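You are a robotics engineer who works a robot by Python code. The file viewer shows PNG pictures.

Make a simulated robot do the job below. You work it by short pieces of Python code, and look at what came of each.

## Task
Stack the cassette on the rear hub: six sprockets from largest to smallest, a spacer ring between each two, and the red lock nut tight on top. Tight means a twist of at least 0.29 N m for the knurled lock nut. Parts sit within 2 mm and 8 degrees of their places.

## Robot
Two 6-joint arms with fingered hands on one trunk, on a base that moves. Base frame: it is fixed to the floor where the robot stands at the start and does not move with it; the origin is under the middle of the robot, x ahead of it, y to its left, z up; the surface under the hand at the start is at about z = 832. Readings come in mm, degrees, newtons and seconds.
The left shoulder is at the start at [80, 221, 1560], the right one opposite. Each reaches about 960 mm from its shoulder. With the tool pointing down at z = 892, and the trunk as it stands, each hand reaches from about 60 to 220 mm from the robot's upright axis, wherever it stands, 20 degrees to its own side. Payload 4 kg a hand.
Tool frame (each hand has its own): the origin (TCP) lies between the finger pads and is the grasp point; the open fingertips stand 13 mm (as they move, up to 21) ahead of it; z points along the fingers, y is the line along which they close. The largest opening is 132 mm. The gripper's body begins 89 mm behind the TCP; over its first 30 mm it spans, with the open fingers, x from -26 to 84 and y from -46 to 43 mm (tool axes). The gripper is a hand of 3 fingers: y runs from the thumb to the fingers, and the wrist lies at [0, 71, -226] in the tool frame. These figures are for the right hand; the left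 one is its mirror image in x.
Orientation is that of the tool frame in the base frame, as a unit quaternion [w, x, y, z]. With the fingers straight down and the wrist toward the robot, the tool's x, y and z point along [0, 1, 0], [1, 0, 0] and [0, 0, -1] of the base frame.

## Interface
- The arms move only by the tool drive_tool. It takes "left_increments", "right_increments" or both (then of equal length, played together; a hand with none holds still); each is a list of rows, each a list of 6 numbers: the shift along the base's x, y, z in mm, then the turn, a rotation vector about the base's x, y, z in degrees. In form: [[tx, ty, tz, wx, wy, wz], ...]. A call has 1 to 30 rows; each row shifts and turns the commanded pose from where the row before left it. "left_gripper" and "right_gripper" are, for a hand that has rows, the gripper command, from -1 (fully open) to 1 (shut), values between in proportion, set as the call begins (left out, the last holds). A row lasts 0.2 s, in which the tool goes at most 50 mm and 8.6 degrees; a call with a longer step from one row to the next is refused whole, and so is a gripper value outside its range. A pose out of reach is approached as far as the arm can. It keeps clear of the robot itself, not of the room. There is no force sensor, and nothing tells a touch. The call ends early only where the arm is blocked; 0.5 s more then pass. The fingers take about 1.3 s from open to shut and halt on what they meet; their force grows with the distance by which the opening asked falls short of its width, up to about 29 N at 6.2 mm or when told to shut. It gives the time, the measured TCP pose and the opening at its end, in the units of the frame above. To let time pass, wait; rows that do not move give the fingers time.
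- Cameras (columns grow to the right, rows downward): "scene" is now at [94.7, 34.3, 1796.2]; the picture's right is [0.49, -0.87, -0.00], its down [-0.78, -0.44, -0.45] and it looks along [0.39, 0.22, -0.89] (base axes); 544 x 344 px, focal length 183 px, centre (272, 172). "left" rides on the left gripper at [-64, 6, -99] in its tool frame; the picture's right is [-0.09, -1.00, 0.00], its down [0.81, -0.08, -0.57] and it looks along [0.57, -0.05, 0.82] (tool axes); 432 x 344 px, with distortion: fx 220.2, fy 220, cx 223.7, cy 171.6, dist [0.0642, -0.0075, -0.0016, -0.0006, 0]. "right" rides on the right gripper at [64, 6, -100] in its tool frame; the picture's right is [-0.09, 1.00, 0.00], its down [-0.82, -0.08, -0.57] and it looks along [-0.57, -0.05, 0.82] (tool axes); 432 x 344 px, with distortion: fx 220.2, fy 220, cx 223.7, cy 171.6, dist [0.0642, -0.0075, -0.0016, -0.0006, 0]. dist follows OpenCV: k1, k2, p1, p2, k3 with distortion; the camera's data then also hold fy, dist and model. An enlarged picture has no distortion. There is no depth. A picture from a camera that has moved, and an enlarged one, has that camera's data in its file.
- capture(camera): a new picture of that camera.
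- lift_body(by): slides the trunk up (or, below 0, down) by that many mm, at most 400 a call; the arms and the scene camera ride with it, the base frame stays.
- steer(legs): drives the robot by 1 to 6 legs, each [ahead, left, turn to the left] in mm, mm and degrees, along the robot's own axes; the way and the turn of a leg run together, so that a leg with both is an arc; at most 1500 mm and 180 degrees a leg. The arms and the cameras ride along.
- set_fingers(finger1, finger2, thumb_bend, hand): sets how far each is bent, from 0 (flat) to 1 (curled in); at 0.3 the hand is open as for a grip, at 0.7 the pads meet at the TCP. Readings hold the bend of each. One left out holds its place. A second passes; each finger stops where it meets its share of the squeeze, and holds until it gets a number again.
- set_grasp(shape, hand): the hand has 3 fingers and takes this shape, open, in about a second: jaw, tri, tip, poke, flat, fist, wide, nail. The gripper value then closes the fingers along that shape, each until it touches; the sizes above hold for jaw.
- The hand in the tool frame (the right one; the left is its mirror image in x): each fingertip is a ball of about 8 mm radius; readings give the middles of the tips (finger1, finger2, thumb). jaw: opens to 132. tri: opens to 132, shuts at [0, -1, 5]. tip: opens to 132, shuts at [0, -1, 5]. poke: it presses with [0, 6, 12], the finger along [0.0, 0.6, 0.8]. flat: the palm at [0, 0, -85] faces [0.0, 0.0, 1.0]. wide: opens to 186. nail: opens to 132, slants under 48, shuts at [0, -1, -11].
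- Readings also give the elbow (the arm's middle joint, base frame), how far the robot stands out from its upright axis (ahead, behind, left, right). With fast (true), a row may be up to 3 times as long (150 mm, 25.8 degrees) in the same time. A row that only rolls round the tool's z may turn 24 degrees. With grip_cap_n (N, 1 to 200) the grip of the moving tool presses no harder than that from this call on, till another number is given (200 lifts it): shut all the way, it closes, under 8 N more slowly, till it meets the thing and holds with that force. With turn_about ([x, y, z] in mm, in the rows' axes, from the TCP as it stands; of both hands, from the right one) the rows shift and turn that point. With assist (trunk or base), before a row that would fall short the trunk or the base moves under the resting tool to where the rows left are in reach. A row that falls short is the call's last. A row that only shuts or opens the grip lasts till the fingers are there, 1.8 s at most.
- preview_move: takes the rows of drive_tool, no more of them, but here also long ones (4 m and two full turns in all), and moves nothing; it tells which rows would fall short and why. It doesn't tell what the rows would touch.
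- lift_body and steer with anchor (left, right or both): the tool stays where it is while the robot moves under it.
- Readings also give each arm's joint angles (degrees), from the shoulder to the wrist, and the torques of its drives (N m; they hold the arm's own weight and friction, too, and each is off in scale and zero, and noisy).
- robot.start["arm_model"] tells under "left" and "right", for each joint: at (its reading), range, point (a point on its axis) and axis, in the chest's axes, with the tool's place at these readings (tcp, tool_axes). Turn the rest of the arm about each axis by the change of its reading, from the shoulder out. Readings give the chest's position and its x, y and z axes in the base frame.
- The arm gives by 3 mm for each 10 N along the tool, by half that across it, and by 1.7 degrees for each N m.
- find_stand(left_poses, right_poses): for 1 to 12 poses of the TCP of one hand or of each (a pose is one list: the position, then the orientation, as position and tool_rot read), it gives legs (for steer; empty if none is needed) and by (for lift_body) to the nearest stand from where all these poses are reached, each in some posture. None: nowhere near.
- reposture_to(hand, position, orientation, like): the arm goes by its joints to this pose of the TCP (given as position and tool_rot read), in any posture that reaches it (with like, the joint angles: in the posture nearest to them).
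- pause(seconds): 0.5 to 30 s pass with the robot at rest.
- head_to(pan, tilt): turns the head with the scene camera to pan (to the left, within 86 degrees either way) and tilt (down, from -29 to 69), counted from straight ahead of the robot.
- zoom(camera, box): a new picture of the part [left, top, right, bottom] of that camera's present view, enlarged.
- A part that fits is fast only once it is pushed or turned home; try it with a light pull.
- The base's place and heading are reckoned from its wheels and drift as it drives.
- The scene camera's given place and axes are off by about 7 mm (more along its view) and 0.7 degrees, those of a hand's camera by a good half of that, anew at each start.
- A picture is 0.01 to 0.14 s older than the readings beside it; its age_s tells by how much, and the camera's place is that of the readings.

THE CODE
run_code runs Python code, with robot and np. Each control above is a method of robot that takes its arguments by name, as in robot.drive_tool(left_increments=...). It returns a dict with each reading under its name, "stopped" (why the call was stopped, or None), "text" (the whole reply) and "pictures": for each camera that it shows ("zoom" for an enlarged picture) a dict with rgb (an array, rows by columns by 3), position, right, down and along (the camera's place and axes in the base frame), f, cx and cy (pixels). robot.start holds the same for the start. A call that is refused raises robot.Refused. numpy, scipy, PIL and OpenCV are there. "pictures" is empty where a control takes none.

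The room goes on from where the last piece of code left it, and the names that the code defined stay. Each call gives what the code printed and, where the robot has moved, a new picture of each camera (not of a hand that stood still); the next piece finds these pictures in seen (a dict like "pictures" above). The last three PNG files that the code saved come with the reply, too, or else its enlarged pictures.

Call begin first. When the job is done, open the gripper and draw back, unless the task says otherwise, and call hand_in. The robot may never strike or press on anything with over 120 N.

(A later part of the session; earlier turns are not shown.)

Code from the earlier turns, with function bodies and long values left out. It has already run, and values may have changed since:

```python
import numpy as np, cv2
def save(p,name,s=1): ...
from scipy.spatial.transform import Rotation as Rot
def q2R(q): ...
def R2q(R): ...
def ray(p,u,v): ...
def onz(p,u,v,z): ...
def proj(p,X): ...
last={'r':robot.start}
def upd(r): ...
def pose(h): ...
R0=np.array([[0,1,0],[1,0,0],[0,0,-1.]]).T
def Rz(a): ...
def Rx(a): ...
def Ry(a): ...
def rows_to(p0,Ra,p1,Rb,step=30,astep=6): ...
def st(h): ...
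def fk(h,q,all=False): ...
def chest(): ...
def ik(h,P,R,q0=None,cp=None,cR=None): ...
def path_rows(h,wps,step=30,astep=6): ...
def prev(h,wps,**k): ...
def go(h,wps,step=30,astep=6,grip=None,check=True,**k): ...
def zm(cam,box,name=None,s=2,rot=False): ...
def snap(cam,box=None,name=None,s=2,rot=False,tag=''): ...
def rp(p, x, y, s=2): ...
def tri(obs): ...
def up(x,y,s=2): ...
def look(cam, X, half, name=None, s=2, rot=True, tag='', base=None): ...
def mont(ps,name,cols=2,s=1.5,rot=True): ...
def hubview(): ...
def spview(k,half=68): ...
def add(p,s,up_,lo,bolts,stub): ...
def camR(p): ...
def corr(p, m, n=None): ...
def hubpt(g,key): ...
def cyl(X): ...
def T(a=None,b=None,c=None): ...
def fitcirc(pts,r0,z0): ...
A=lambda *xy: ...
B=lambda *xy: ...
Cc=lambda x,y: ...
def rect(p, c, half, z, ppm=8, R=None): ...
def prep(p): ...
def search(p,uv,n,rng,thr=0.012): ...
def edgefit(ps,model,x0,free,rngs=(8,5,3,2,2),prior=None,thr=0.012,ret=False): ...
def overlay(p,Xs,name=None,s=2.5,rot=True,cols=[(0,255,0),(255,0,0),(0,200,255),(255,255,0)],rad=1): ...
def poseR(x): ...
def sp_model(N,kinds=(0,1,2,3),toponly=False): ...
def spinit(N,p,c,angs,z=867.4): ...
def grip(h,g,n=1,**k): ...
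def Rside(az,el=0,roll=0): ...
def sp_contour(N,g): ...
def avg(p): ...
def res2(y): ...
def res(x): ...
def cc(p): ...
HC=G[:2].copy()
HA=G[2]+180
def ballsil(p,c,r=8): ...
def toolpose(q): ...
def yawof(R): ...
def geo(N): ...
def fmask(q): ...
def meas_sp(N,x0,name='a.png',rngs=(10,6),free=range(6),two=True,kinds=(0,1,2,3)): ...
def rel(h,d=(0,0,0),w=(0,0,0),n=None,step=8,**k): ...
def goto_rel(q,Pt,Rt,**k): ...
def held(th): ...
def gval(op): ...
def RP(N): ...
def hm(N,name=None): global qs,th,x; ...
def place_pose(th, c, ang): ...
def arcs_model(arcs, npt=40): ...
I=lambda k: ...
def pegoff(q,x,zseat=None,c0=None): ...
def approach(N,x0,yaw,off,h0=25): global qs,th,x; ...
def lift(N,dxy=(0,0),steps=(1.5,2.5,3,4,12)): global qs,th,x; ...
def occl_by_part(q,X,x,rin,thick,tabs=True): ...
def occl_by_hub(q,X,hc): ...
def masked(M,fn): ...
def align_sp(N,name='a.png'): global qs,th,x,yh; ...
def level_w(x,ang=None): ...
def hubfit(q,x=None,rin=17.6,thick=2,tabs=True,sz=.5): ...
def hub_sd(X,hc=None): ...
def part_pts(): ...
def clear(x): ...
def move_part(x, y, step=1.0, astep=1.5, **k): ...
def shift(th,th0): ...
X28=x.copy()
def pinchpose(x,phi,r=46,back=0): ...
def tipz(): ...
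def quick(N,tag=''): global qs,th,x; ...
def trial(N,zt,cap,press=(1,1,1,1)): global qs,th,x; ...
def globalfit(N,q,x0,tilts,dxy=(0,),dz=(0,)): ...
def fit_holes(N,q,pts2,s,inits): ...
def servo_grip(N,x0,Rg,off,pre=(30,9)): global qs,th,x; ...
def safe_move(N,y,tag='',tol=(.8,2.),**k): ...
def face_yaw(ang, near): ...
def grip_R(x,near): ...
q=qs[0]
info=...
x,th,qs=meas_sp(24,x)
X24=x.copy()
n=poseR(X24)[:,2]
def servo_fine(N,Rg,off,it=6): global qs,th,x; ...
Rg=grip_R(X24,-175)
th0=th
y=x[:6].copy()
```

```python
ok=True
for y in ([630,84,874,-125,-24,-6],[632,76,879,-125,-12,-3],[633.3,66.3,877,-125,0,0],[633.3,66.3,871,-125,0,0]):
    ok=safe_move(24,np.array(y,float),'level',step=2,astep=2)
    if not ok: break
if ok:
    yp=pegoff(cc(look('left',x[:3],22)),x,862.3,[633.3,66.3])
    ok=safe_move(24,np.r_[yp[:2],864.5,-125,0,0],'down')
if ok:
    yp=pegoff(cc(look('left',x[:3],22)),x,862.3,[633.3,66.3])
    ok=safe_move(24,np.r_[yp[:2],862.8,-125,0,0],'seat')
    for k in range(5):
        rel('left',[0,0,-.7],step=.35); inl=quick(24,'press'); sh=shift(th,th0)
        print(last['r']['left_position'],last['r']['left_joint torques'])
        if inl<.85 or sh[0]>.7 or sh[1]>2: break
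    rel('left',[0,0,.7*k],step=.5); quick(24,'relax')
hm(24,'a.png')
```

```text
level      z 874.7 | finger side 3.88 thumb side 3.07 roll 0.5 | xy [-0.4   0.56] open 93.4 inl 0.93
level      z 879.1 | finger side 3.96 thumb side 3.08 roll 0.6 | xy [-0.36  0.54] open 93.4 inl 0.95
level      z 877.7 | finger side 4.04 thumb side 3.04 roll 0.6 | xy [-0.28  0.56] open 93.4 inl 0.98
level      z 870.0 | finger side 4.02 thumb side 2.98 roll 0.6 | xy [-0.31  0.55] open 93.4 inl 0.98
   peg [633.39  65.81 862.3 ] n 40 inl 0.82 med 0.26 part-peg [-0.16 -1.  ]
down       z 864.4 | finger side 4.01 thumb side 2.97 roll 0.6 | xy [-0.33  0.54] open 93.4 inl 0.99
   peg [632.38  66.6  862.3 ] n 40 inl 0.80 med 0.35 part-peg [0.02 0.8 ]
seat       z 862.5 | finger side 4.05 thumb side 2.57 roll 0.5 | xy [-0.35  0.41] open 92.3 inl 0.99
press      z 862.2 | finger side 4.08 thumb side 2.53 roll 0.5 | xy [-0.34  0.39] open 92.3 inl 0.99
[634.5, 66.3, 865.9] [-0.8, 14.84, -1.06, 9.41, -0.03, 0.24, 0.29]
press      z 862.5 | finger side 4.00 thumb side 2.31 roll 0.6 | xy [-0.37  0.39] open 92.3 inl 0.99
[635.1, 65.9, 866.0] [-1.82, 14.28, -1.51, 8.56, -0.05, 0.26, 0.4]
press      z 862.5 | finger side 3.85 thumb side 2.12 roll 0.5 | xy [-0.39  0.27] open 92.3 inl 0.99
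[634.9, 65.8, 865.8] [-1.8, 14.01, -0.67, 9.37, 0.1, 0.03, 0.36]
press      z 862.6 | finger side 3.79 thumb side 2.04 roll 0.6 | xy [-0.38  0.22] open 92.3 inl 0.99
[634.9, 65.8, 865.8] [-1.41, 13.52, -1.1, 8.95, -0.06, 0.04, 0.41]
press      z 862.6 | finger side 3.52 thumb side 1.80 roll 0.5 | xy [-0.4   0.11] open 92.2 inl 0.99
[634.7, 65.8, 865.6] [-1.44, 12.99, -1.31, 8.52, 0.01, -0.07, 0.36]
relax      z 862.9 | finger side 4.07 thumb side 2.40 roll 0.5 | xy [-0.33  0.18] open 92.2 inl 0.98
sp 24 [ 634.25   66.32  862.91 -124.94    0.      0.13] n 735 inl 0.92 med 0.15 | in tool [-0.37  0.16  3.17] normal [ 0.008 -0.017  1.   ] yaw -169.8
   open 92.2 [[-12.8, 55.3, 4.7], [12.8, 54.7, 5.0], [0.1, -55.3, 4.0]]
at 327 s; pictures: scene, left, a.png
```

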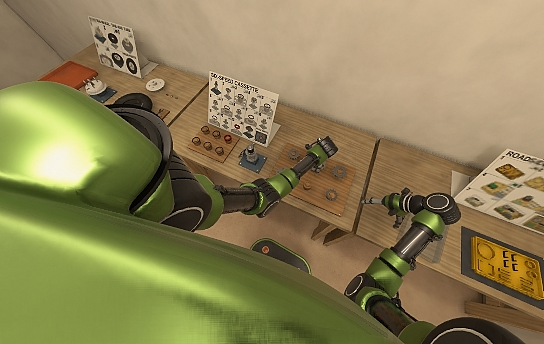

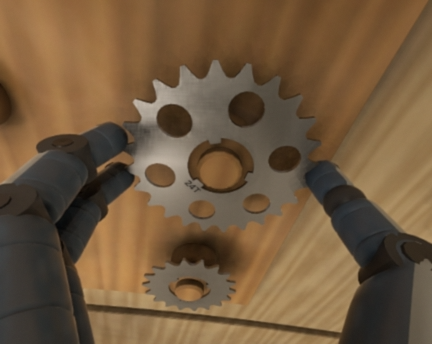

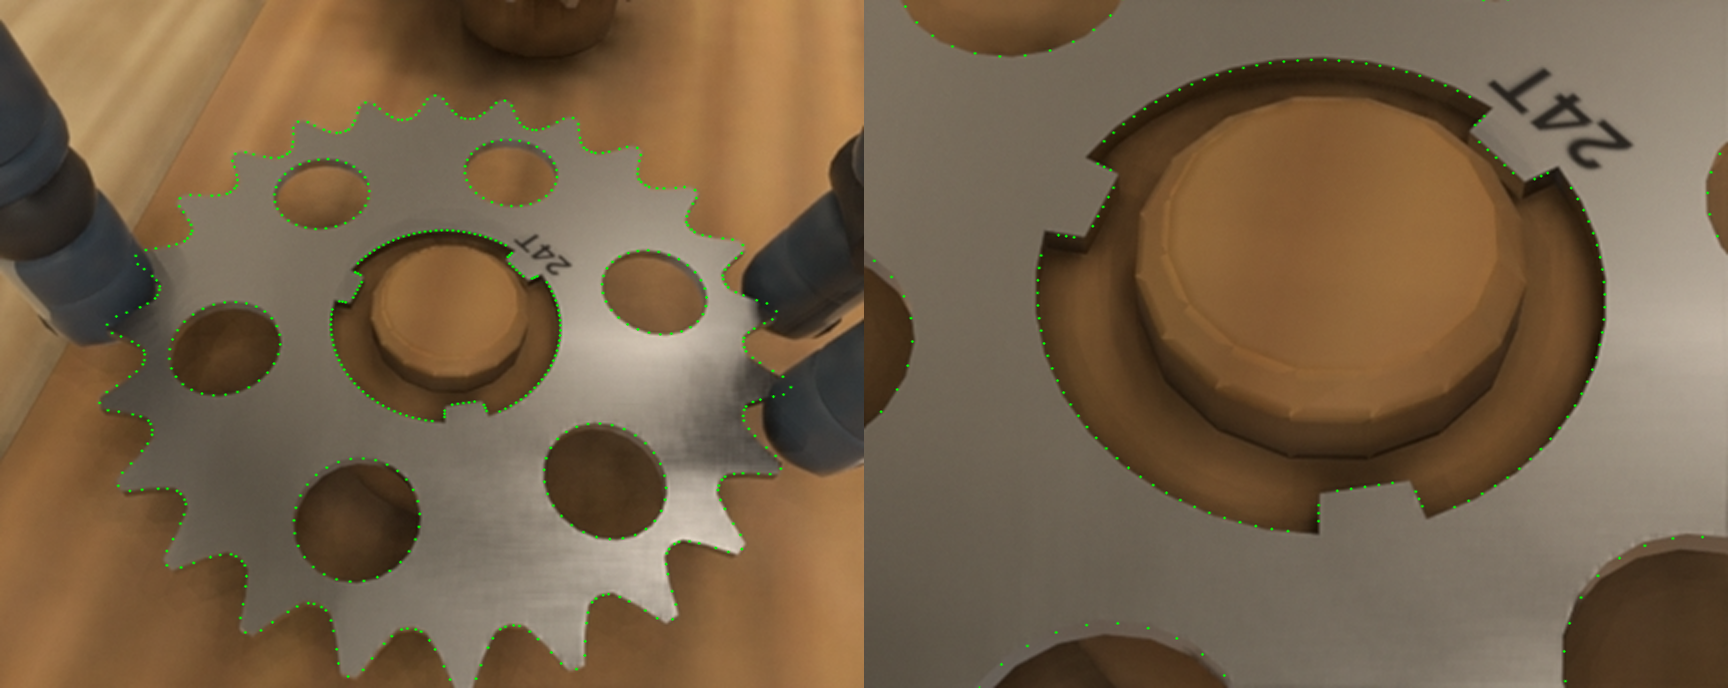

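```python
grip('left',gval(108),1)
x,th,qs=meas_sp(24,x,None,two=False); X24=x.copy()
rel('left',[0,0,70],step=10)
cp,cR=chest(); print(cp)
for dz in (-90,-200,-300):
    c=np.array([3,0,1560.+dz]); print('trunk',dz)
    for phi in (10,20):
        P,R=pinchpose(X28,phi,47); q1,e1=ik('left',P,R,q0=[50,0,0,80,50,-90,-40],cp=c,cR=np.eye(3)); P2,_=pinchpose(X28,phi,47,back=60); q2,e2=ik('left',P2,R,q0=q1,cp=c,cR=np.eye(3))
        out=[]
        for z_ in (990,931):
            P3,R3=pinchpose(np.r_[HC,z_,HA,0,0],phi,47); out.append(ik('left',P3,R3,q0=[30,0,0,80,0,-40,0],cp=c,cR=np.eye(3)))
        print(' ',phi,q1.round(),round(e1,1),q2.round(),round(e2,1),[(a.round(),round(b,1)) for a,b in out])
    for azc,az,el in ((255,60,-10),(265,70,-10),(275,80,-15)):
        R=Rside(az,el); cam=np.r_[HC,960]+200*(Rz(azc)@Ry(-50)@[1,0,0]); P=cam-R@[64,6,-100]
        q1,e1=ik('right',P,R,q0=[-40,30,0,40,90,-50,-30],cp=c,cR=np.eye(3)); print('   R',azc,az,el,cam.round(),P.round(),q1.round(),round(e1,1))
```

```text
-0.6363636363636365 open 106.7 [[-11.9, 62.0, 4.9], [11.7, 62.5, 4.5], [0.7, -64.0, 3.6]] [0.37, 0.37, 0.38]
sp 24 [ 633.18   66.19  863.01 -124.9    -0.09   -0.01] n 606 inl 0.99 med 0.11 | in tool [-0.39  0.42  4.25] normal [ 0.01  -0.018  1.   ] yaw -169.8
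[   3.7   -0.9 1470.5]
trunk -90
  10 [  62.    6.    0.   64.   61. -107.  -37.] 0.0 [  71.    4.    0.   69.   58. -115.  -40.] 0.0 [(array([ 36., -31.,   0., 115.,  26., -40., -35.]), np.float64(0.0)), (array([ 36., -28.,   0., 104.,  33., -32., -43.]), np.float64(0.0))]
  20 [  60.    1.    0.   78.   57. -105.  -24.] 0.0 [  68.   -2.    0.   85.   56. -114.  -25.] 0.0 [(array([ 20., -32.,   0., 116.,  -5., -34.,   7.]), np.float64(0.0)), (array([ 20., -29.,   0., 104.,  -7., -25.,   9.]), np.float64(0.0))]
   R 255 60 -10 [ 459.  264. 1113.] [ 498.  343. 1033.] [-42.  19.   0.  67.  83. -58.   7.] 0.0
   R 265 70 -10 [ 481.  260. 1113.] [ 506.  344. 1033.] [-39.  26.   0.  57.  84. -71.   2.] 0.0
   R 275 80 -15 [ 504.  260. 1113.] [ 512.  340. 1026.] [-36.  35.   0.  45.  80. -83.   0.] 0.0
trunk -200
  10 [  62.    1.    0.   89.   68. -115.  -18.] 1.0 [  69.   -5.    0.   96.   68. -115.  -20.] 29.8 [(array([ 36., -32.,   0., 134.,  20., -57., -26.]), np.float64(0.0)), (array([ 36., -32.,   0., 125.,  23., -47., -31.]), np.float64(0.0))]
  20 [  59.   -1.    0.   99.   63. -115.   -6.] 0.0 [  67.   -7.    0.  107.   64. -115.   -8.] 27.1 [(array([ 20., -33.,   0., 135.,  -4., -52.,   5.]), np.float64(0.0)), (array([ 20., -33.,   0., 125.,  -4., -42.,   6.]), np.float64(0.0))]
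   R 255 60 -10 [ 459.  264. 1113.] [ 498.  343. 1033.] [-42.  19.   0.  86.  73. -62.  28.] 0.0
   R 265 70 -10 [ 481.  260. 1113.] [ 506.  344. 1033.] [-39.  25.   0.  77.  78. -74.  22.] 0.0
   R 275 80 -15 [ 504.  260. 1113.] [ 512.  340. 1026.] [-36.  32.   0.  68.  78. -87.  20.] 0.0
trunk -300
  10 [  61.   -1.    0.  107.   76. -115.   -1.] 16.9 [  68.   -6.    0.  113.   77. -115.   -2.] 44.9 [(array([ 36., -26.,   0., 147.,  19., -73., -21.]), np.float64(7.5)), (array([ 36., -30.,   0., 140.,  19., -64., -23.]), np.float64(0.0))]
  20 [  58.   -1.    0.  115.   71. -115.   10.] 18.8 [  66.   -7.    0.  122.   73. -115.    9.] 45.4 [(array([ 19., -28.,   0., 147.,  -4., -67.,   4.]), np.float64(11.8)), (array([ 20., -32.,   0., 141.,  -3., -60.,   4.]), np.float64(0.0))]
   R 255 60 -10 [ 459.  264. 1113.] [ 498.  343. 1033.] [-42.  24.   0.  96.  66. -67.  44.] 0.0
   R 265 70 -10 [ 481.  260. 1113.] [ 506.  344. 1033.] [-39.  29.   0.  88.  75. -78.  37.] 0.0
   R 275 80 -15 [ 504.  260. 1113.] [ 512.  340. 1026.] [-36.  35.   0.  79.  78. -90.  35.] 0.0
at 330 s; pictures: scene, left, 818_zoom.png
```

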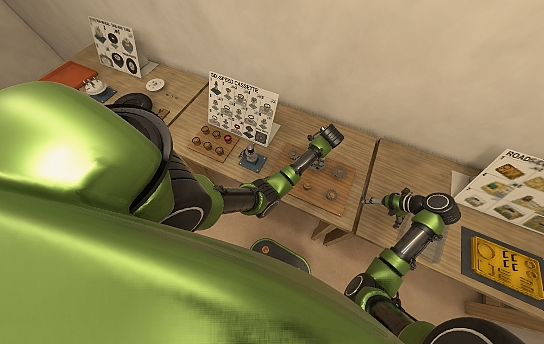

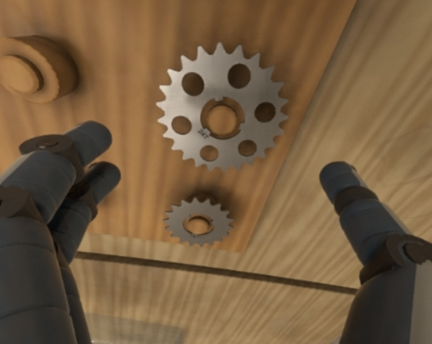

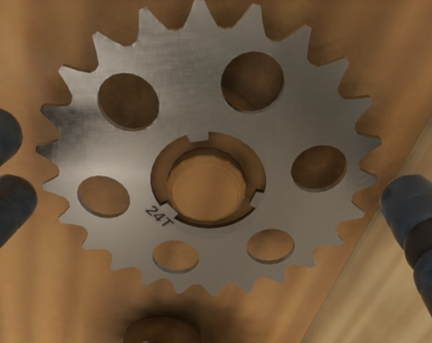

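```python
def jpath(h,qs_,dq=5):
    cp,cR=chest(); q0=np.array(last['r'][h+'_joint angles'],float); W=[]
    for q1 in qs_:
        q1=np.array(q1,float); nn=int(np.ceil(np.abs(q1-q0).max()/dq))
        for t in np.arange(1,nn+1)/nn:
            P,R=fk(h,q0+(q1-q0)*t); U,_,Vt=np.linalg.svd(cR@R); W.append((cp+cR@P,U@Vt))
        q0=q1
    return W
PHI=15
Ppre,Rpre=pinchpose(X28,PHI,47,back=55); qpre,e=ik('left',Ppre,Rpre,q0=[68,0,0,80,56,-110,-30]); print(qpre.round(),e,Ppre.round())
st('left')
W=jpath('left',[[-15,0,0,110,0,-70,-120],[25,-15,0,120,20,-85,-60],[60,-5,0,100,50,-105,-35],qpre],8)
for P,R in W: print(P.round(),R[:,2].round(2),'cam',(P+R@[-64,6,-99]).round())
```

```text
[  69.    1.    0.   77.   57. -114.  -32.] 4.906432451869241e-09 [406. 453. 910.]
left t 330.4 p [633.7  66.4 934.6] z [-0.019  0.005 -1.   ] y [-0.984 -0.176  0.018] open 106.6 q [-19.0, 21.2, 0.0, 80.0, -19.8, -67.2, -148.8]
[604.  53. 938.] [ 0.   -0.16 -0.99] cam [ 581.  128. 1026.]
[577.  41. 945.] [ 0.03 -0.32 -0.95] cam [ 545.  127. 1019.]
[549.  30. 960.] [ 0.06 -0.47 -0.88] cam [ 509.  123. 1019.]
[520.  20. 981.] [ 0.09 -0.6  -0.79] cam [ 473.  118. 1026.]
[520.  47. 982.] [ 0.15 -0.66 -0.73] cam [ 459.  140. 1020.]
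[520.  74. 984.] [ 0.22 -0.71 -0.67] cam [ 446.  160. 1017.]
[520. 102. 987.] [ 0.31 -0.73 -0.61] cam [ 433.  177. 1016.]
[518. 131. 990.] [ 0.41 -0.73 -0.55] cam [ 420.  192. 1017.]
[514. 160. 994.] [ 0.51 -0.7  -0.49] cam [ 409.  206. 1020.]
[509. 190. 996.] [ 0.61 -0.65 -0.45] cam [ 398.  219. 1024.]
[502. 220. 999.] [ 0.7  -0.58 -0.41] cam [ 388.  231. 1029.]
[ 491.  250. 1000.] [ 0.78 -0.49 -0.38] cam [ 379.  244. 1035.]
[492. 286. 992.] [ 0.83 -0.43 -0.35] cam [ 383.  271. 1035.]
[488. 324. 986.] [ 0.87 -0.37 -0.33] cam [ 384.  302. 1038.]
[479. 362. 982.] [ 0.9 -0.3 -0.3] cam [ 381.  336. 1041.]
[466. 400. 980.] [ 0.93 -0.23 -0.28] cam [ 372.  373. 1047.]
[447. 438. 981.] [ 0.95 -0.16 -0.25] cam [ 358.  411. 1053.]
[435. 445. 953.] [ 0.95 -0.18 -0.26] cam [ 348.  427. 1031.]
[420. 450. 929.] [ 0.94 -0.2  -0.26] cam [ 337.  442. 1012.]
[406. 453. 910.] [ 0.94 -0.22 -0.25] cam [323. 455. 995.]
at 330 s; pictures: none, as the robot has not moved
```

```python
grip('left',gval(40),1)
wps=[([540,40,1000],W[3][1]),([480,190,1060],W[9][1]),([440,330,1075],W[13][1]),([410,450,1050],W[16][1]),([400,455,970],Rpre),(Ppre,Rpre)]
r=go('left',wps,step=15,astep=4)
st('left')
if r:
    x,th,qs=meas_sp(28,X28,'a.png')
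```

```text
0.3939393939393939 open 40.3 [[-11.7, 27.3, 4.8], [11.8, 26.5, 5.5], [0.2, -28.4, 3.9]] [0.58, 0.58, 0.58]
NOT RUN: left hand would fall short: row 20, 22, 24, 26, 28, 30 (row 20: joint 5 at its end (1 is at the shoulder); short by 7.0 mm and 2.0 degrees; the last pose is in reach with the trunk moved by 100.0 mm; with assist the robot looks for a place from which the rows are in reach)
left fingertips at the last pose, as now bent (base frame): [[413.0, 475.0, 992.0], [410.0, 484.0, 970.0], [393.0, 429.0, 962.0]]
left t 338.8 p [ 478.6  189.1 1062.5] z [ 0.611 -0.654 -0.447] y [-0.003 -0.566  0.824] open 40.3 q [16.3, -13.6, 0.0, 131.1, 15.2, -92.0, -73.7]
at 339 s; pictures: scene, left
```

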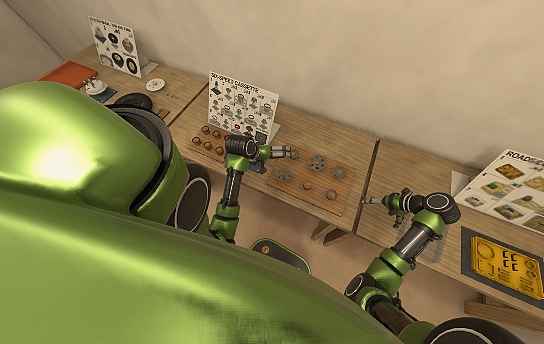

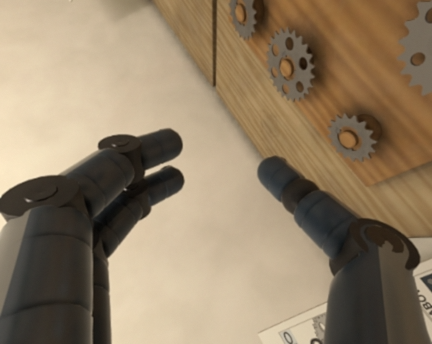

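```python
r=upd(robot.lift_body(by=70)); st('left')
wps=[([440,330,1075],W[13][1]),([410,440,1040],Rz(8)@W[16][1]),([400,455,960],Rz(6)@Rpre),(Ppre,Rpre)]
r=go('left',wps,step=15,astep=4)
st('left')
if r:
    x,th,qs=meas_sp(28,X28,'a.png',rngs=())
```

```text
left t 340.2 p [ 478.3  188.8 1132.5] z [ 0.611 -0.654 -0.447] y [-0.003 -0.566  0.824] open 40.3 q [16.3, -13.6, 0.0, 131.2, 15.3, -92.1, -73.8]
left t 348.3 p [405.4 453.7 909.8] z [ 0.944 -0.222 -0.244] y [0.296 0.897 0.328] open 40.3 q [69.0, 6.2, 0.0, 58.0, 53.0, -106.6, -44.3]
sp 28 [ 510.51  428.58  882.59 -196.06  -67.22   22.36] n 793 inl 0.56 med 0.61 | in tool [  0.16  -0.33 111.1 ] normal [ 0.003 -1.    -0.002] yaw 71.7
at 348 s; pictures: scene, right, left, a.png
```

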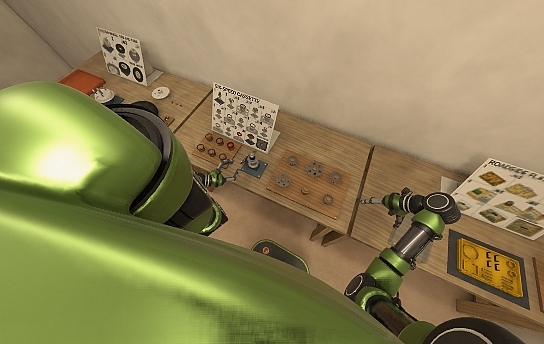

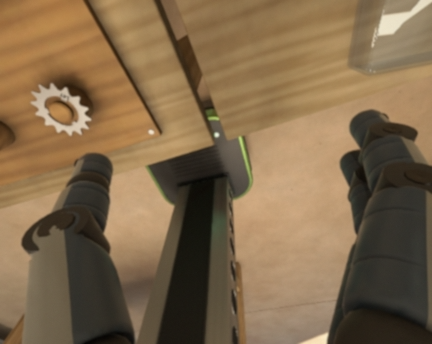

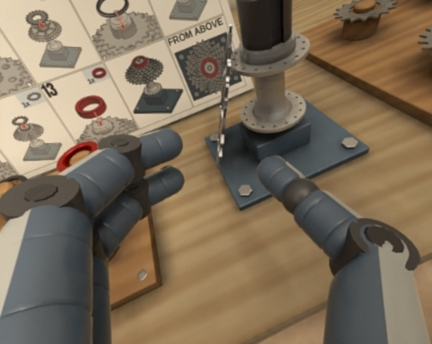

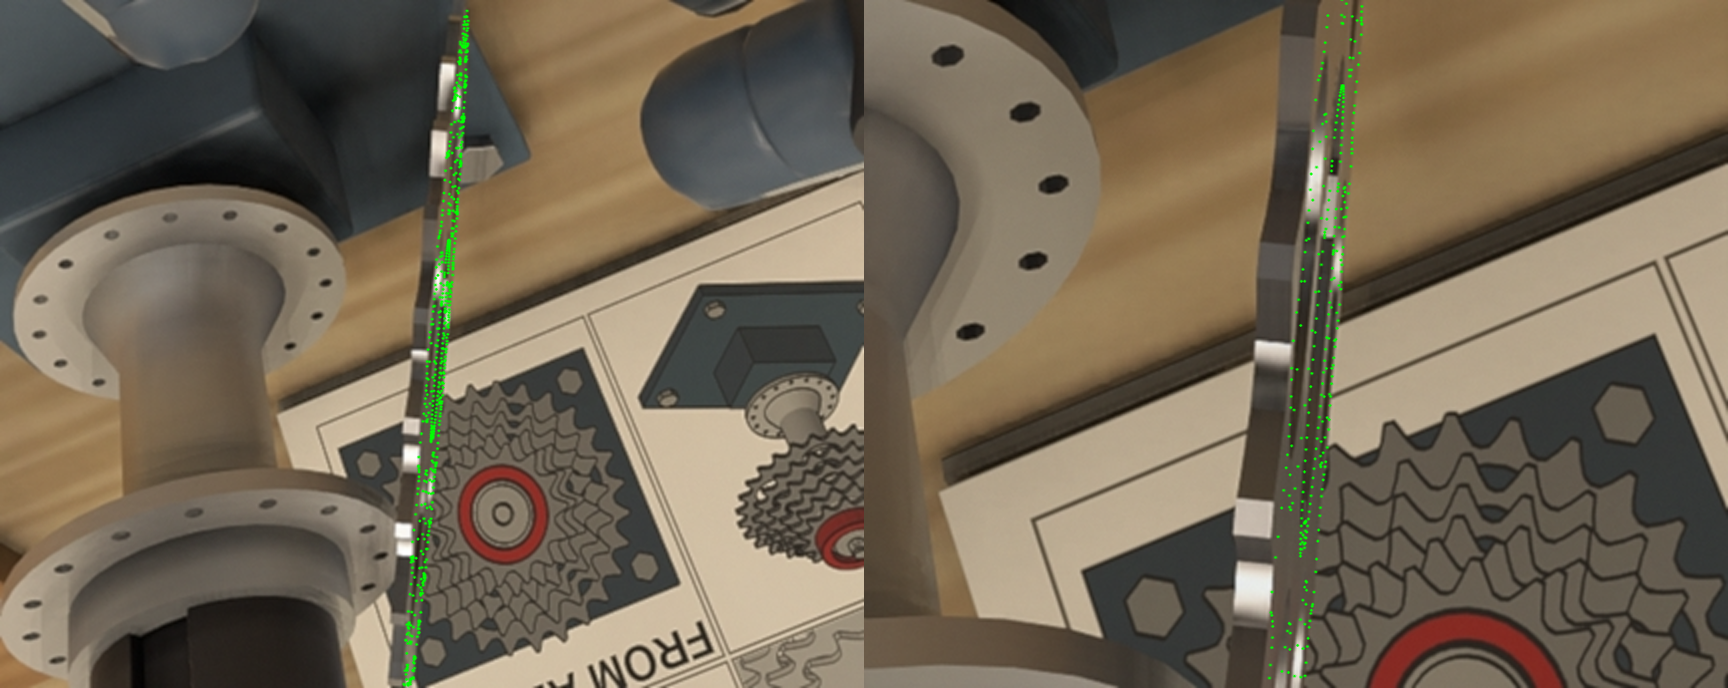

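```python
grip('left',gval(24),1)
P,R=pinchpose(X28,PHI,45)
r=go('left',[(P,R)],step=6)
st('left')
P1,R1=pose('left'); p=look('left',P1+R1[:,2]*10,30,'a.png',2,False); q=cc(p); P1,R1=toolpose(q)
print('plate centre in tool',(R1.T@(X28[:3]-P1)).round(1))
overlay(q,[sp_model(28)(X28,q,None)[0]],'a.png',2.5,False);
```

```text
0.6363636363636364 open 23.5 [[-12.4, 19.8, 4.7], [13.1, 20.0, 5.6], [0.2, -19.5, 4.1]] [0.62, 0.63, 0.63]
left t 352.3 p [459.6 441.8 894.5] z [ 0.943 -0.223 -0.246] y [0.297 0.897 0.326] open 23.8 q [60.8, 10.3, 0.0, 49.7, 57.0, -98.2, -43.5]
plate centre in tool [-0.8  0.5 48.9]
at 352 s; pictures: scene, left, a.png
```

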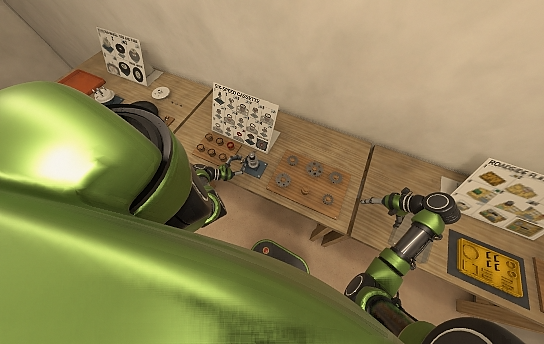

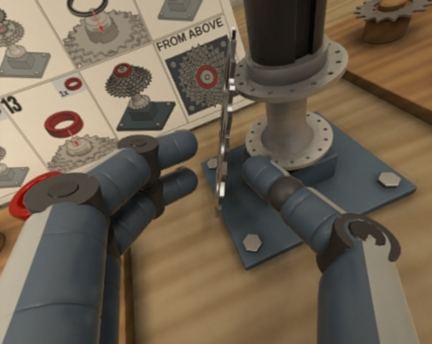

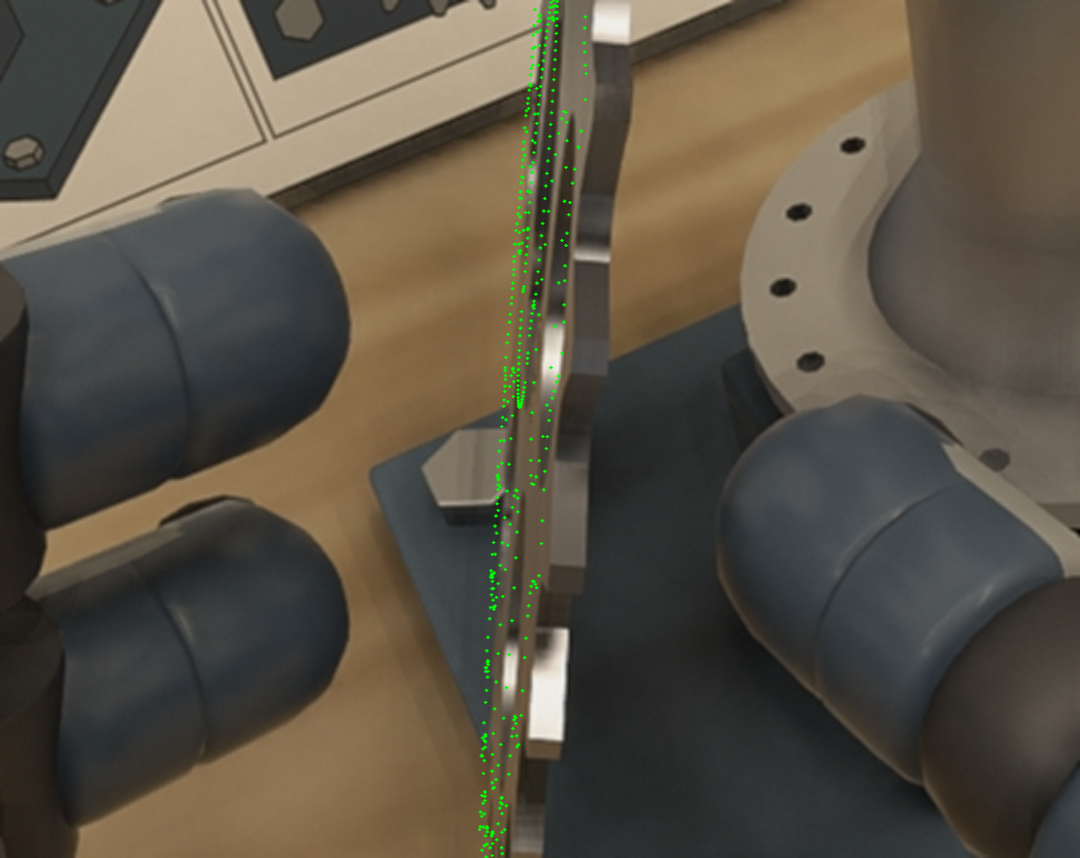

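```python
grip('left',gval(10),1,grip_cap_n=200); upd(robot.pause(seconds=.5))
grip('left',1,2,grip_cap_n=200); upd(robot.pause(seconds=.5))
P1,R1=pose('left'); p1=snap('left',[130,10,330,230]); print(last['r']['left_fingertips'])
n=poseR(X28)[:,2]
rel('left',n*2+[0,0,3],step=1)
p2=snap('left',[130,10,330,230]); print(last['r']['left_opening'],last['r']['left_fingertips'])
mont([p1,p2],'a.png',2,2,False)
```

```text
0.8484848484848485 open 10.4 [[-12.2, 13.0, 5.3], [12.2, 14.3, 5.0], [0.0, -15.1, 4.1]] [0.67, 0.67, 0.67]
1 open 0.5 [[-11.4, 5.1, 4.8], [12.3, 5.1, 5.0], [-0.1, -6.7, 2.1]] [0.71, 0.71, 0.73]
[[-11.4, 5.1, 4.8], [12.3, 5.1, 5.0], [-0.1, -6.7, 2.1]]
0.6 [[-11.4, 5.1, 4.8], [11.8, 6.4, 3.3], [-0.1, -6.7, 2.1]]
at 358 s; pictures: scene, left, a.png
```

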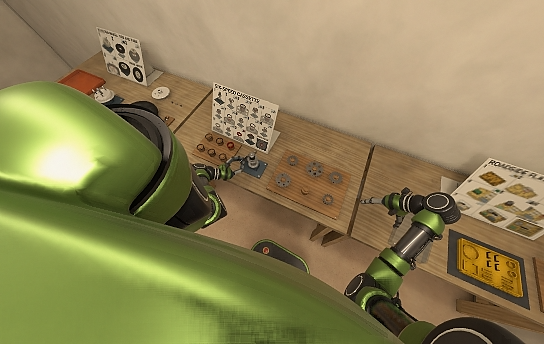

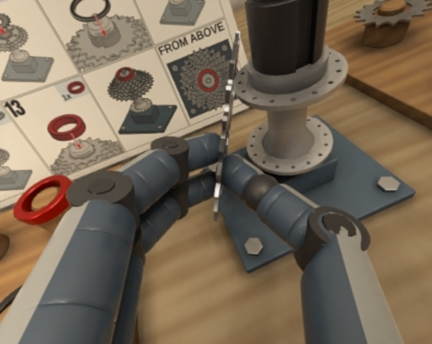

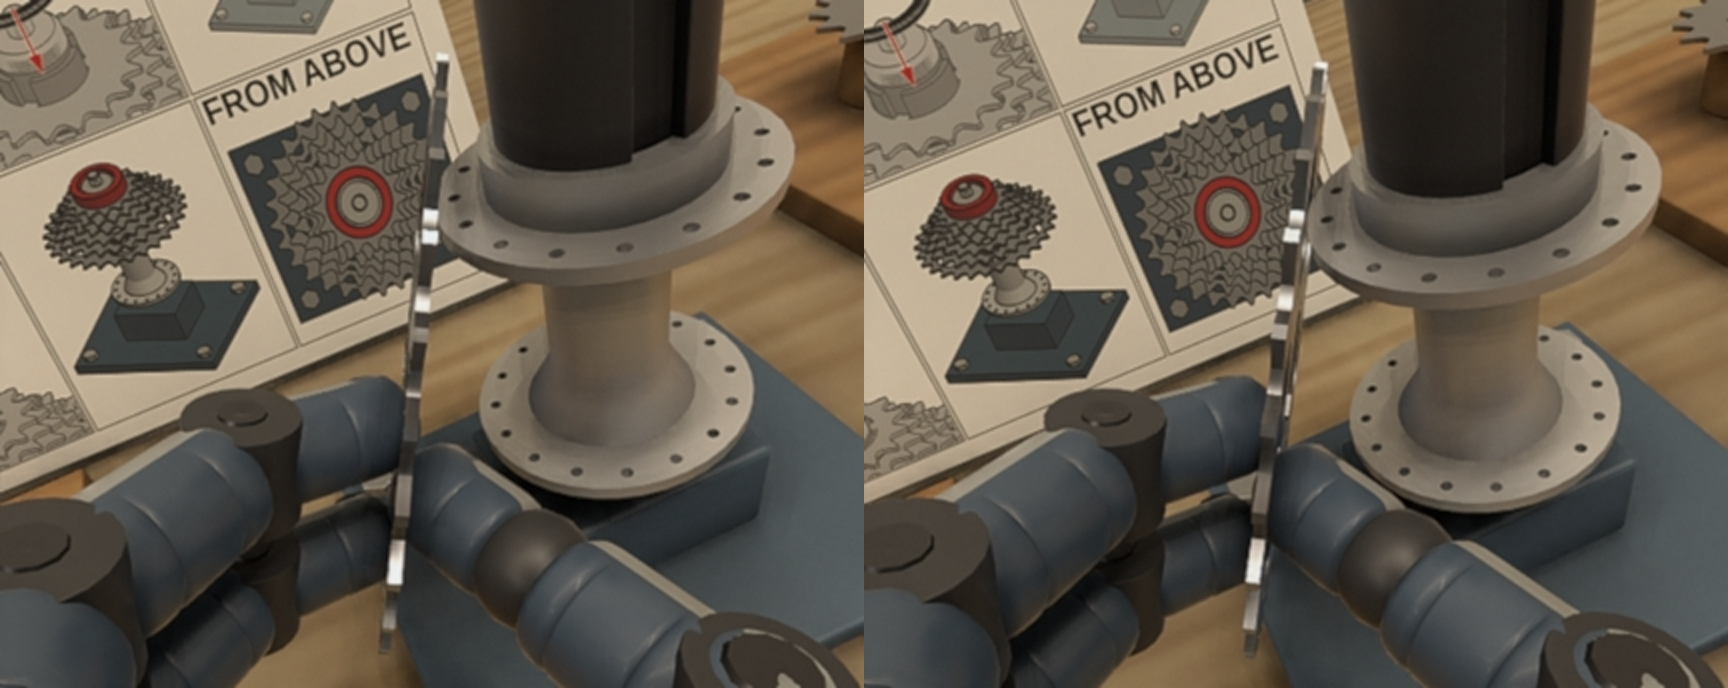

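```python
rel('left',n*8+[0,0,8],step=2); pa=snap('left')
def pp(c,ang,tx,ty): return pinchpose(np.r_[c,ang,tx,ty],PHI,45)
r=go('left',[pp([505,460,930],-197,-66,20)],step=5,astep=2); pb=snap('left')
r=go('left',[pp([500,460,990],-190,-40,10)],step=5,astep=2); pc=snap('left')
print(last['r']['left_opening'],last['r']['left_fingertips']); st('left')
mont([pa,pb,pc],'a.png',3,1.3,False)
```

```text
0.3 [[-11.4, 5.1, 4.8], [11.8, 6.4, 3.3], [-0.2, -7.2, 2.8]]
left t 365.6 p [450.7 457.3 999.7] z [ 0.977  0.003 -0.215] y [0.163 0.64  0.751] open 0.3 q [60.3, -8.1, 0.0, 94.2, 49.7, -89.5, -39.9]
at 366 s; pictures: scene, left, a.png
```

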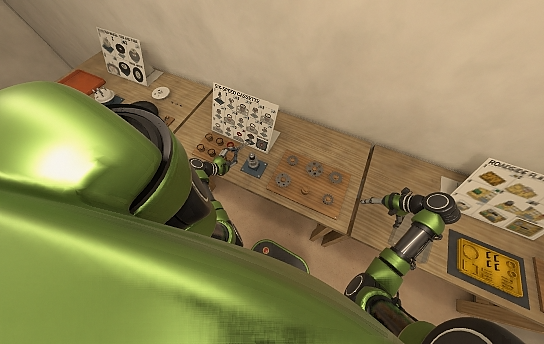

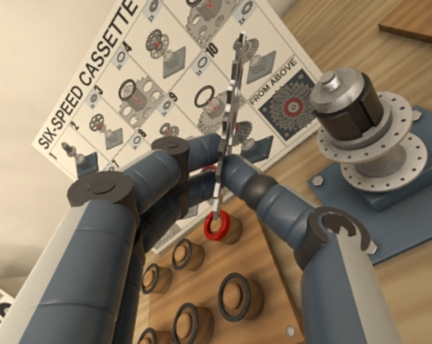

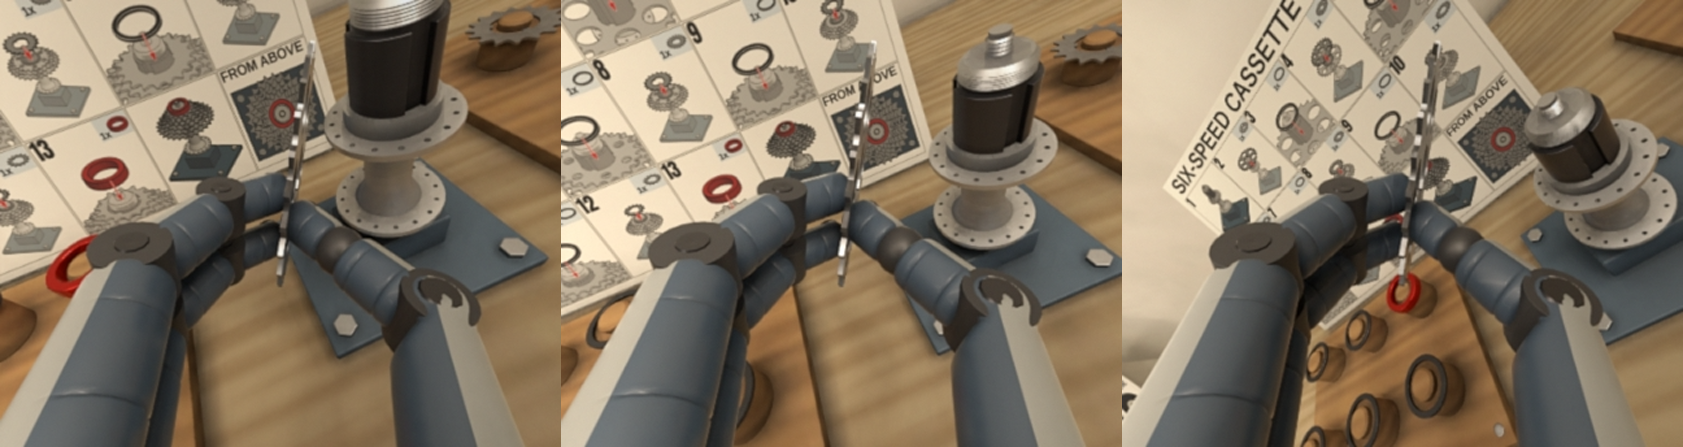

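```python
r=go('left',[pp([495,450,1075],-180,-5,-5)],step=5,astep=2); pa=snap('left')
print(last['r']['left_opening'],last['r']['left_fingertips']); st('left')
if r:
    r=upd(robot.lift_body(by=-70)); pb=snap('left'); st('left'); st('right')
    mont([pa,pb],'a.png',2,1.6,False)
Rr=Rside(80,-15); cam=np.r_[HC,960]+220*(Rz(275)@Ry(-50)@[1,0,0]); Pr=cam-Rr@[64,6,-100]
qr,e=ik('right',Pr,Rr,q0=[-40,30,0,40,90,-50,-30]); print(qr.round(),e,Pr.round())
W2=jpath('right',[[0,5,0,120,50,-90,60],[-20,15,0,100,70,-85,20],qr],10)
for P,R in W2: print(P.round(),R[:,2].round(2),'cam',(P+R@[64,6,-99]).round())
```

```text
NOT RUN: left hand would fall short: row 19, 20 (row 19: the arm would meet the robot's body; short by 4.0 mm and 2.0 degrees; the last pose is in reach with the trunk moved by -200.0 mm; with assist the robot looks for a place from which the rows are in reach)
left fingertips at the last pose, as now bent (base frame): [[454.0, 429.0, 1079.0], [447.0, 452.0, 1076.0], [450.0, 439.0, 1065.0]]
0.3 [[-11.4, 5.1, 4.8], [11.8, 6.4, 3.3], [-0.2, -7.2, 2.8]]
left t 365.6 p [450.7 457.3 999.7] z [ 0.977  0.003 -0.215] y [0.163 0.64  0.751] open 0.3 q [60.3, -8.1, 0.0, 94.2, 49.7, -89.5, -39.9]
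[-34.  42.   0.  20.  81. -82. -17.] 8.667831534114524e-09 [ 513.  327. 1041.]
[ 521. -229. 1053.] [ 0.24  0.02 -0.97] cam [ 558. -237. 1164.]
[ 558. -191. 1094.] [ 0.47  0.06 -0.88] cam [ 569. -195. 1211.]
[ 586. -149. 1143.] [ 0.65  0.14 -0.75] cam [ 569. -152. 1259.]
[ 602. -104. 1199.] [ 0.79  0.23 -0.57] cam [ 557. -111. 1308.]
[ 610.  -36. 1208.] [ 0.78  0.41 -0.47] cam [ 556.  -56. 1311.]
[ 607.   32. 1220.] [ 0.73  0.57 -0.37] cam [ 548.   -4. 1316.]
[ 595.   98. 1235.] [ 0.65  0.72 -0.25] cam [ 534.   45. 1321.]
[ 574.  159. 1252.] [ 0.55  0.83 -0.12] cam [ 514.   90. 1327.]
[ 584.  187. 1220.] [ 0.49  0.86 -0.15] cam [ 531.  116. 1297.]
[ 588.  214. 1188.] [ 0.44  0.88 -0.17] cam [ 542.  140. 1268.]
[ 587.  239. 1158.] [ 0.39  0.9  -0.19] cam [ 547.  163. 1240.]
[ 581.  263. 1130.] [ 0.34  0.92 -0.2 ] cam [ 548.  185. 1213.]
[ 570.  283. 1104.] [ 0.29  0.93 -0.22] cam [ 544.  205. 1188.]
[ 555.  301. 1080.] [ 0.25  0.94 -0.23] cam [ 535.  222. 1166.]
[ 536.  316. 1059.] [ 0.21  0.95 -0.24] cam [ 522.  237. 1146.]
[ 513.  327. 1041.] [ 0.17  0.95 -0.26] cam [ 505.  248. 1128.]
at 366 s; pictures: scene
```

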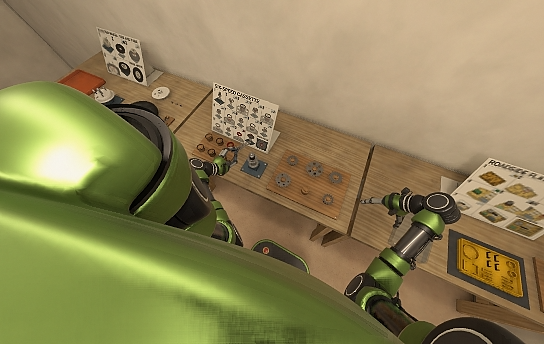

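```python
for c in ([-127,130,1470.],[-150,150,1400.],[-110,100,1400.]):
    c=np.array(c); print(c)
    for z_ in (1000,931):
        P3,R3=pp(np.r_[HC,z_],HA,0,-10); q1,e1=ik('left',P3,R3,q0=[0,0,0,80,0,-40,0],cp=c,cR=np.eye(3)); print('  L',q1.round(),round(e1,1),(fk('left',q1,True)[2][3]).round())
    for azc,az,el in ((265,65,-15),(270,72,-15),(275,80,-15)):
        R=Rside(az,el); cam=np.r_[HC,960]+220*(Rz(azc)@Ry(-50)@[1,0,0]); P=cam-R@[64,6,-100]
        q1,e1=ik('right',P,R,q0=[-40,30,0,40,90,-50,-30],cp=c,cR=np.eye(3)); print('   R',azc,az,el,cam.round(),P.round(),q1.round(),round(e1,1))
```

```text
[-127.  130. 1470.]
  L [-10. -14.   0.  98. -42. -35.  55.] 0.0 [  20.  230. -372.]
  L [-10. -11.   0.  83. -57. -27.  72.] 0.0 [  42.  226. -375.]
   R 265 65 -15 [ 480.  247. 1129.] [ 509.  322. 1041.] [-19.  31.   0.  53.  79. -86.   5.] 0.0
   R 270 72 -15 [ 493.  247. 1129.] [ 512.  325. 1041.] [-18.  39.   0.  39.  78. -92.  -2.] 0.0
   R 275 80 -15 [ 505.  247. 1129.] [ 513.  327. 1041.] [-18.  53.   0.  12.  74. -96. -17.] 5.3
[-150.  150. 1400.]
  L [-13. -12.   0. 107. -36. -46.  47.] 0.0 [  39.  229. -374.]
  L [-13. -10.   0.  95. -44. -37.  58.] 0.0 [  46.  227. -375.]
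   R 265 65 -15 [ 480.  247. 1129.] [ 509.  322. 1041.] [-17.  33.   0.  62.  79. -90.  15.] 0.0
   R 270 72 -15 [ 493.  247. 1129.] [ 512.  325. 1041.] [-16.  39.   0.  51.  79. -97.   9.] 0.0
   R 275 80 -15 [ 505.  247. 1129.] [ 513.  327. 1041.] [ -16.   50.    0.   32.   76. -103.   -2.] 0.0
[-110.  100. 1400.]
  L [ -4. -19.   0. 113. -28. -40.  37.] 0.0 [  -9.  226. -367.]
  L [ -4. -18.   0. 101. -37. -31.  47.] 0.0 [  -1.  226. -369.]
   R 265 65 -15 [ 480.  247. 1129.] [ 509.  322. 1041.] [-23.  29.   0.  68.  78. -85.  19.] 0.0
   R 270 72 -15 [ 493.  247. 1129.] [ 512.  325. 1041.] [-22.  35.   0.  59.  79. -92.  13.] 0.0
   R 275 80 -15 [ 505.  247. 1129.] [ 513.  327. 1041.] [-21.  42.   0.  46.  78. -99.   6.] 0.0
at 366 s; pictures: none, as the robot has not moved
```

```python
r=upd(robot.steer(legs=[[-140,0,0],[0,110,0]])); print(r['robot x, y, heading']); st('left'); pa=snap('left')
r=upd(robot.lift_body(by=-110)); st('left'); st('right')
p0,R_=pose('left')
r=go('left',[(p0+[10,-20,100],R_),pp([450,470,1020],-182,-15,-5),pp([490,470,1010],-178,0,-10)],step=7,astep=2); pb=snap('left')
print(last['r']['left_opening'],last['r']['left_fingertips']); st('left')
mont([pa,pb],'a.png',2,1.6,False)
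```

```text
[-134.9, 109.6, 0.2]
left t 368.7 p [ 310.1  569.1 1001.1] z [ 0.977  0.008 -0.212] y [0.158 0.64  0.752] open 0.3 q [60.3, -8.1, 0.0, 94.1, 49.7, -89.5, -39.9]
left t 370.5 p [311.2 570.5 891.8] z [ 0.977  0.008 -0.212] y [0.158 0.64  0.752] open 0.4 q [60.3, -8.1, 0.0, 94.2, 49.7, -89.5, -39.9]
right t 370.5 p [ 342.2 -149.6  910.6] z [ 0.002  0.004 -1.   ] y [-0.173 -0.985 -0.004] open 131.9 q [16.0, 4.1, 0.0, 105.2, 42.6, -108.2, 98.4]
0.4 [[-12.5, 5.8, 4.4], [11.8, 6.4, 3.3], [-0.2, -7.2, 2.8]]
left t 380.6 p [446.3 456.2 997.9] z [0.942 0.295 0.159] y [-0.166  0.     0.986] open 0.4 q [11.6, -14.8, 0.0, 107.0, -5.3, -33.0, 9.4]
at 381 s; pictures: scene, right, left, a.png
```

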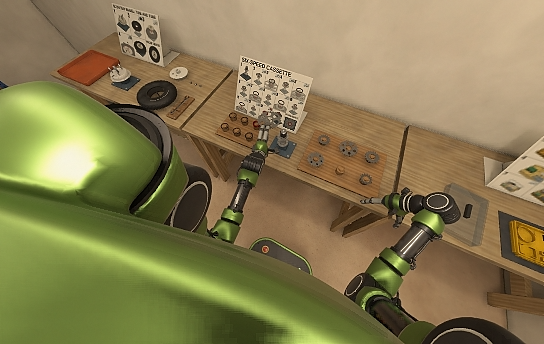

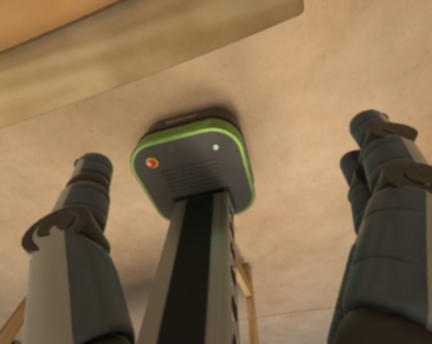

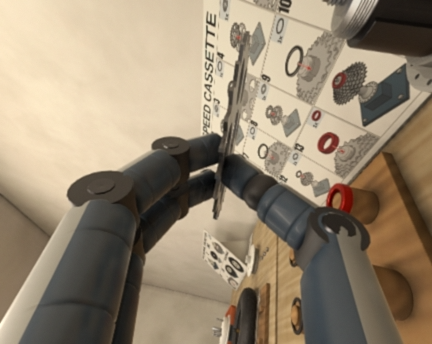

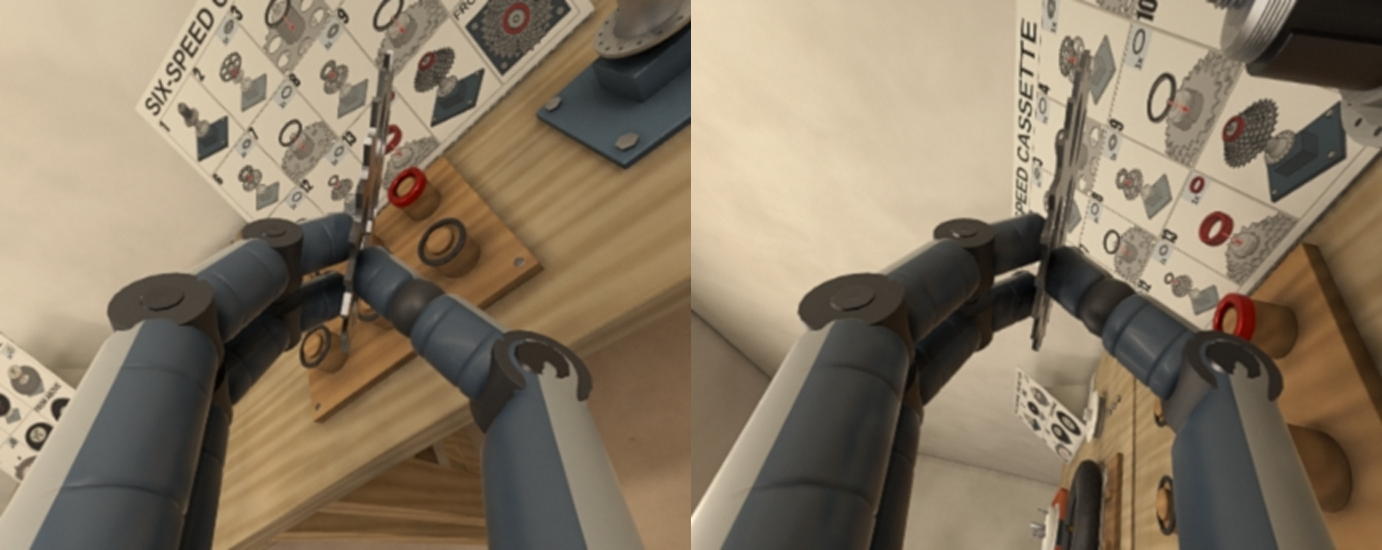

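```python
grip('right',gval(60),1)
Rr=Rside(72,-15); cam=np.r_[HC,960]+220*(Rz(270)@Ry(-50)@[1,0,0]); Pr=cam-Rr@[64,6,-100]
p0,R_=pose('right')
r=go('right',[(p0+[0,0,60],Ry(-20)@R_)],step=25)
qr,e=ik('right',Pr+[0,-60,40],Rr,q0=[-20,30,0,40,80,-80,0]); print(qr.round(),e)
W2=jpath('right',[[5,10,0,100,55,-95,55],qr],8)
for P,R in W2: print(P.round(),R[:,2].round(2))
r=go('right',W2[1::2]+[(Pr+[0,-60,40],Rr),(Pr,Rr)],step=30,astep=6)
st('right')
pr=snap('right',name='a.png',s=2.5)
```

```text
0.09090909090909094 open 59.6 [[11.2, 37.7, 4.3], [-12.3, 38.6, 4.8], [0.1, -39.0, 4.2]] [0.52, 0.52, 0.52]
[-14.  35.   0.  60.  79. -99.  13.] 2.368699963990276e-13
[ 371. -128.  969.] [ 0.42  0.05 -0.91]
[ 403. -105.  970.] [ 0.48  0.1  -0.87]
[432. -79. 973.] [ 0.53  0.16 -0.83]
[458. -49. 978.] [ 0.58  0.23 -0.78]
[482. -16. 985.] [ 0.61  0.3  -0.73]
[499.  31. 991.] [ 0.6   0.43 -0.68]
[ 511.   79. 1002.] [ 0.56  0.55 -0.62]
[ 518.  127. 1016.] [ 0.51  0.67 -0.54]
[ 520.  174. 1034.] [ 0.45  0.77 -0.46]
[ 518.  221. 1056.] [ 0.38  0.85 -0.36]
[ 512.  265. 1081.] [ 0.3   0.92 -0.26]
right t 389.5 p [ 511.1  322.3 1040.2] z [ 0.298  0.918 -0.261] y [ 0.951 -0.309  0.001] open 60.0 q [-19.5, 38.3, 0.0, 48.2, 78.2, -92.4, 5.5]
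at 389 s; pictures: scene, right, a.png
```

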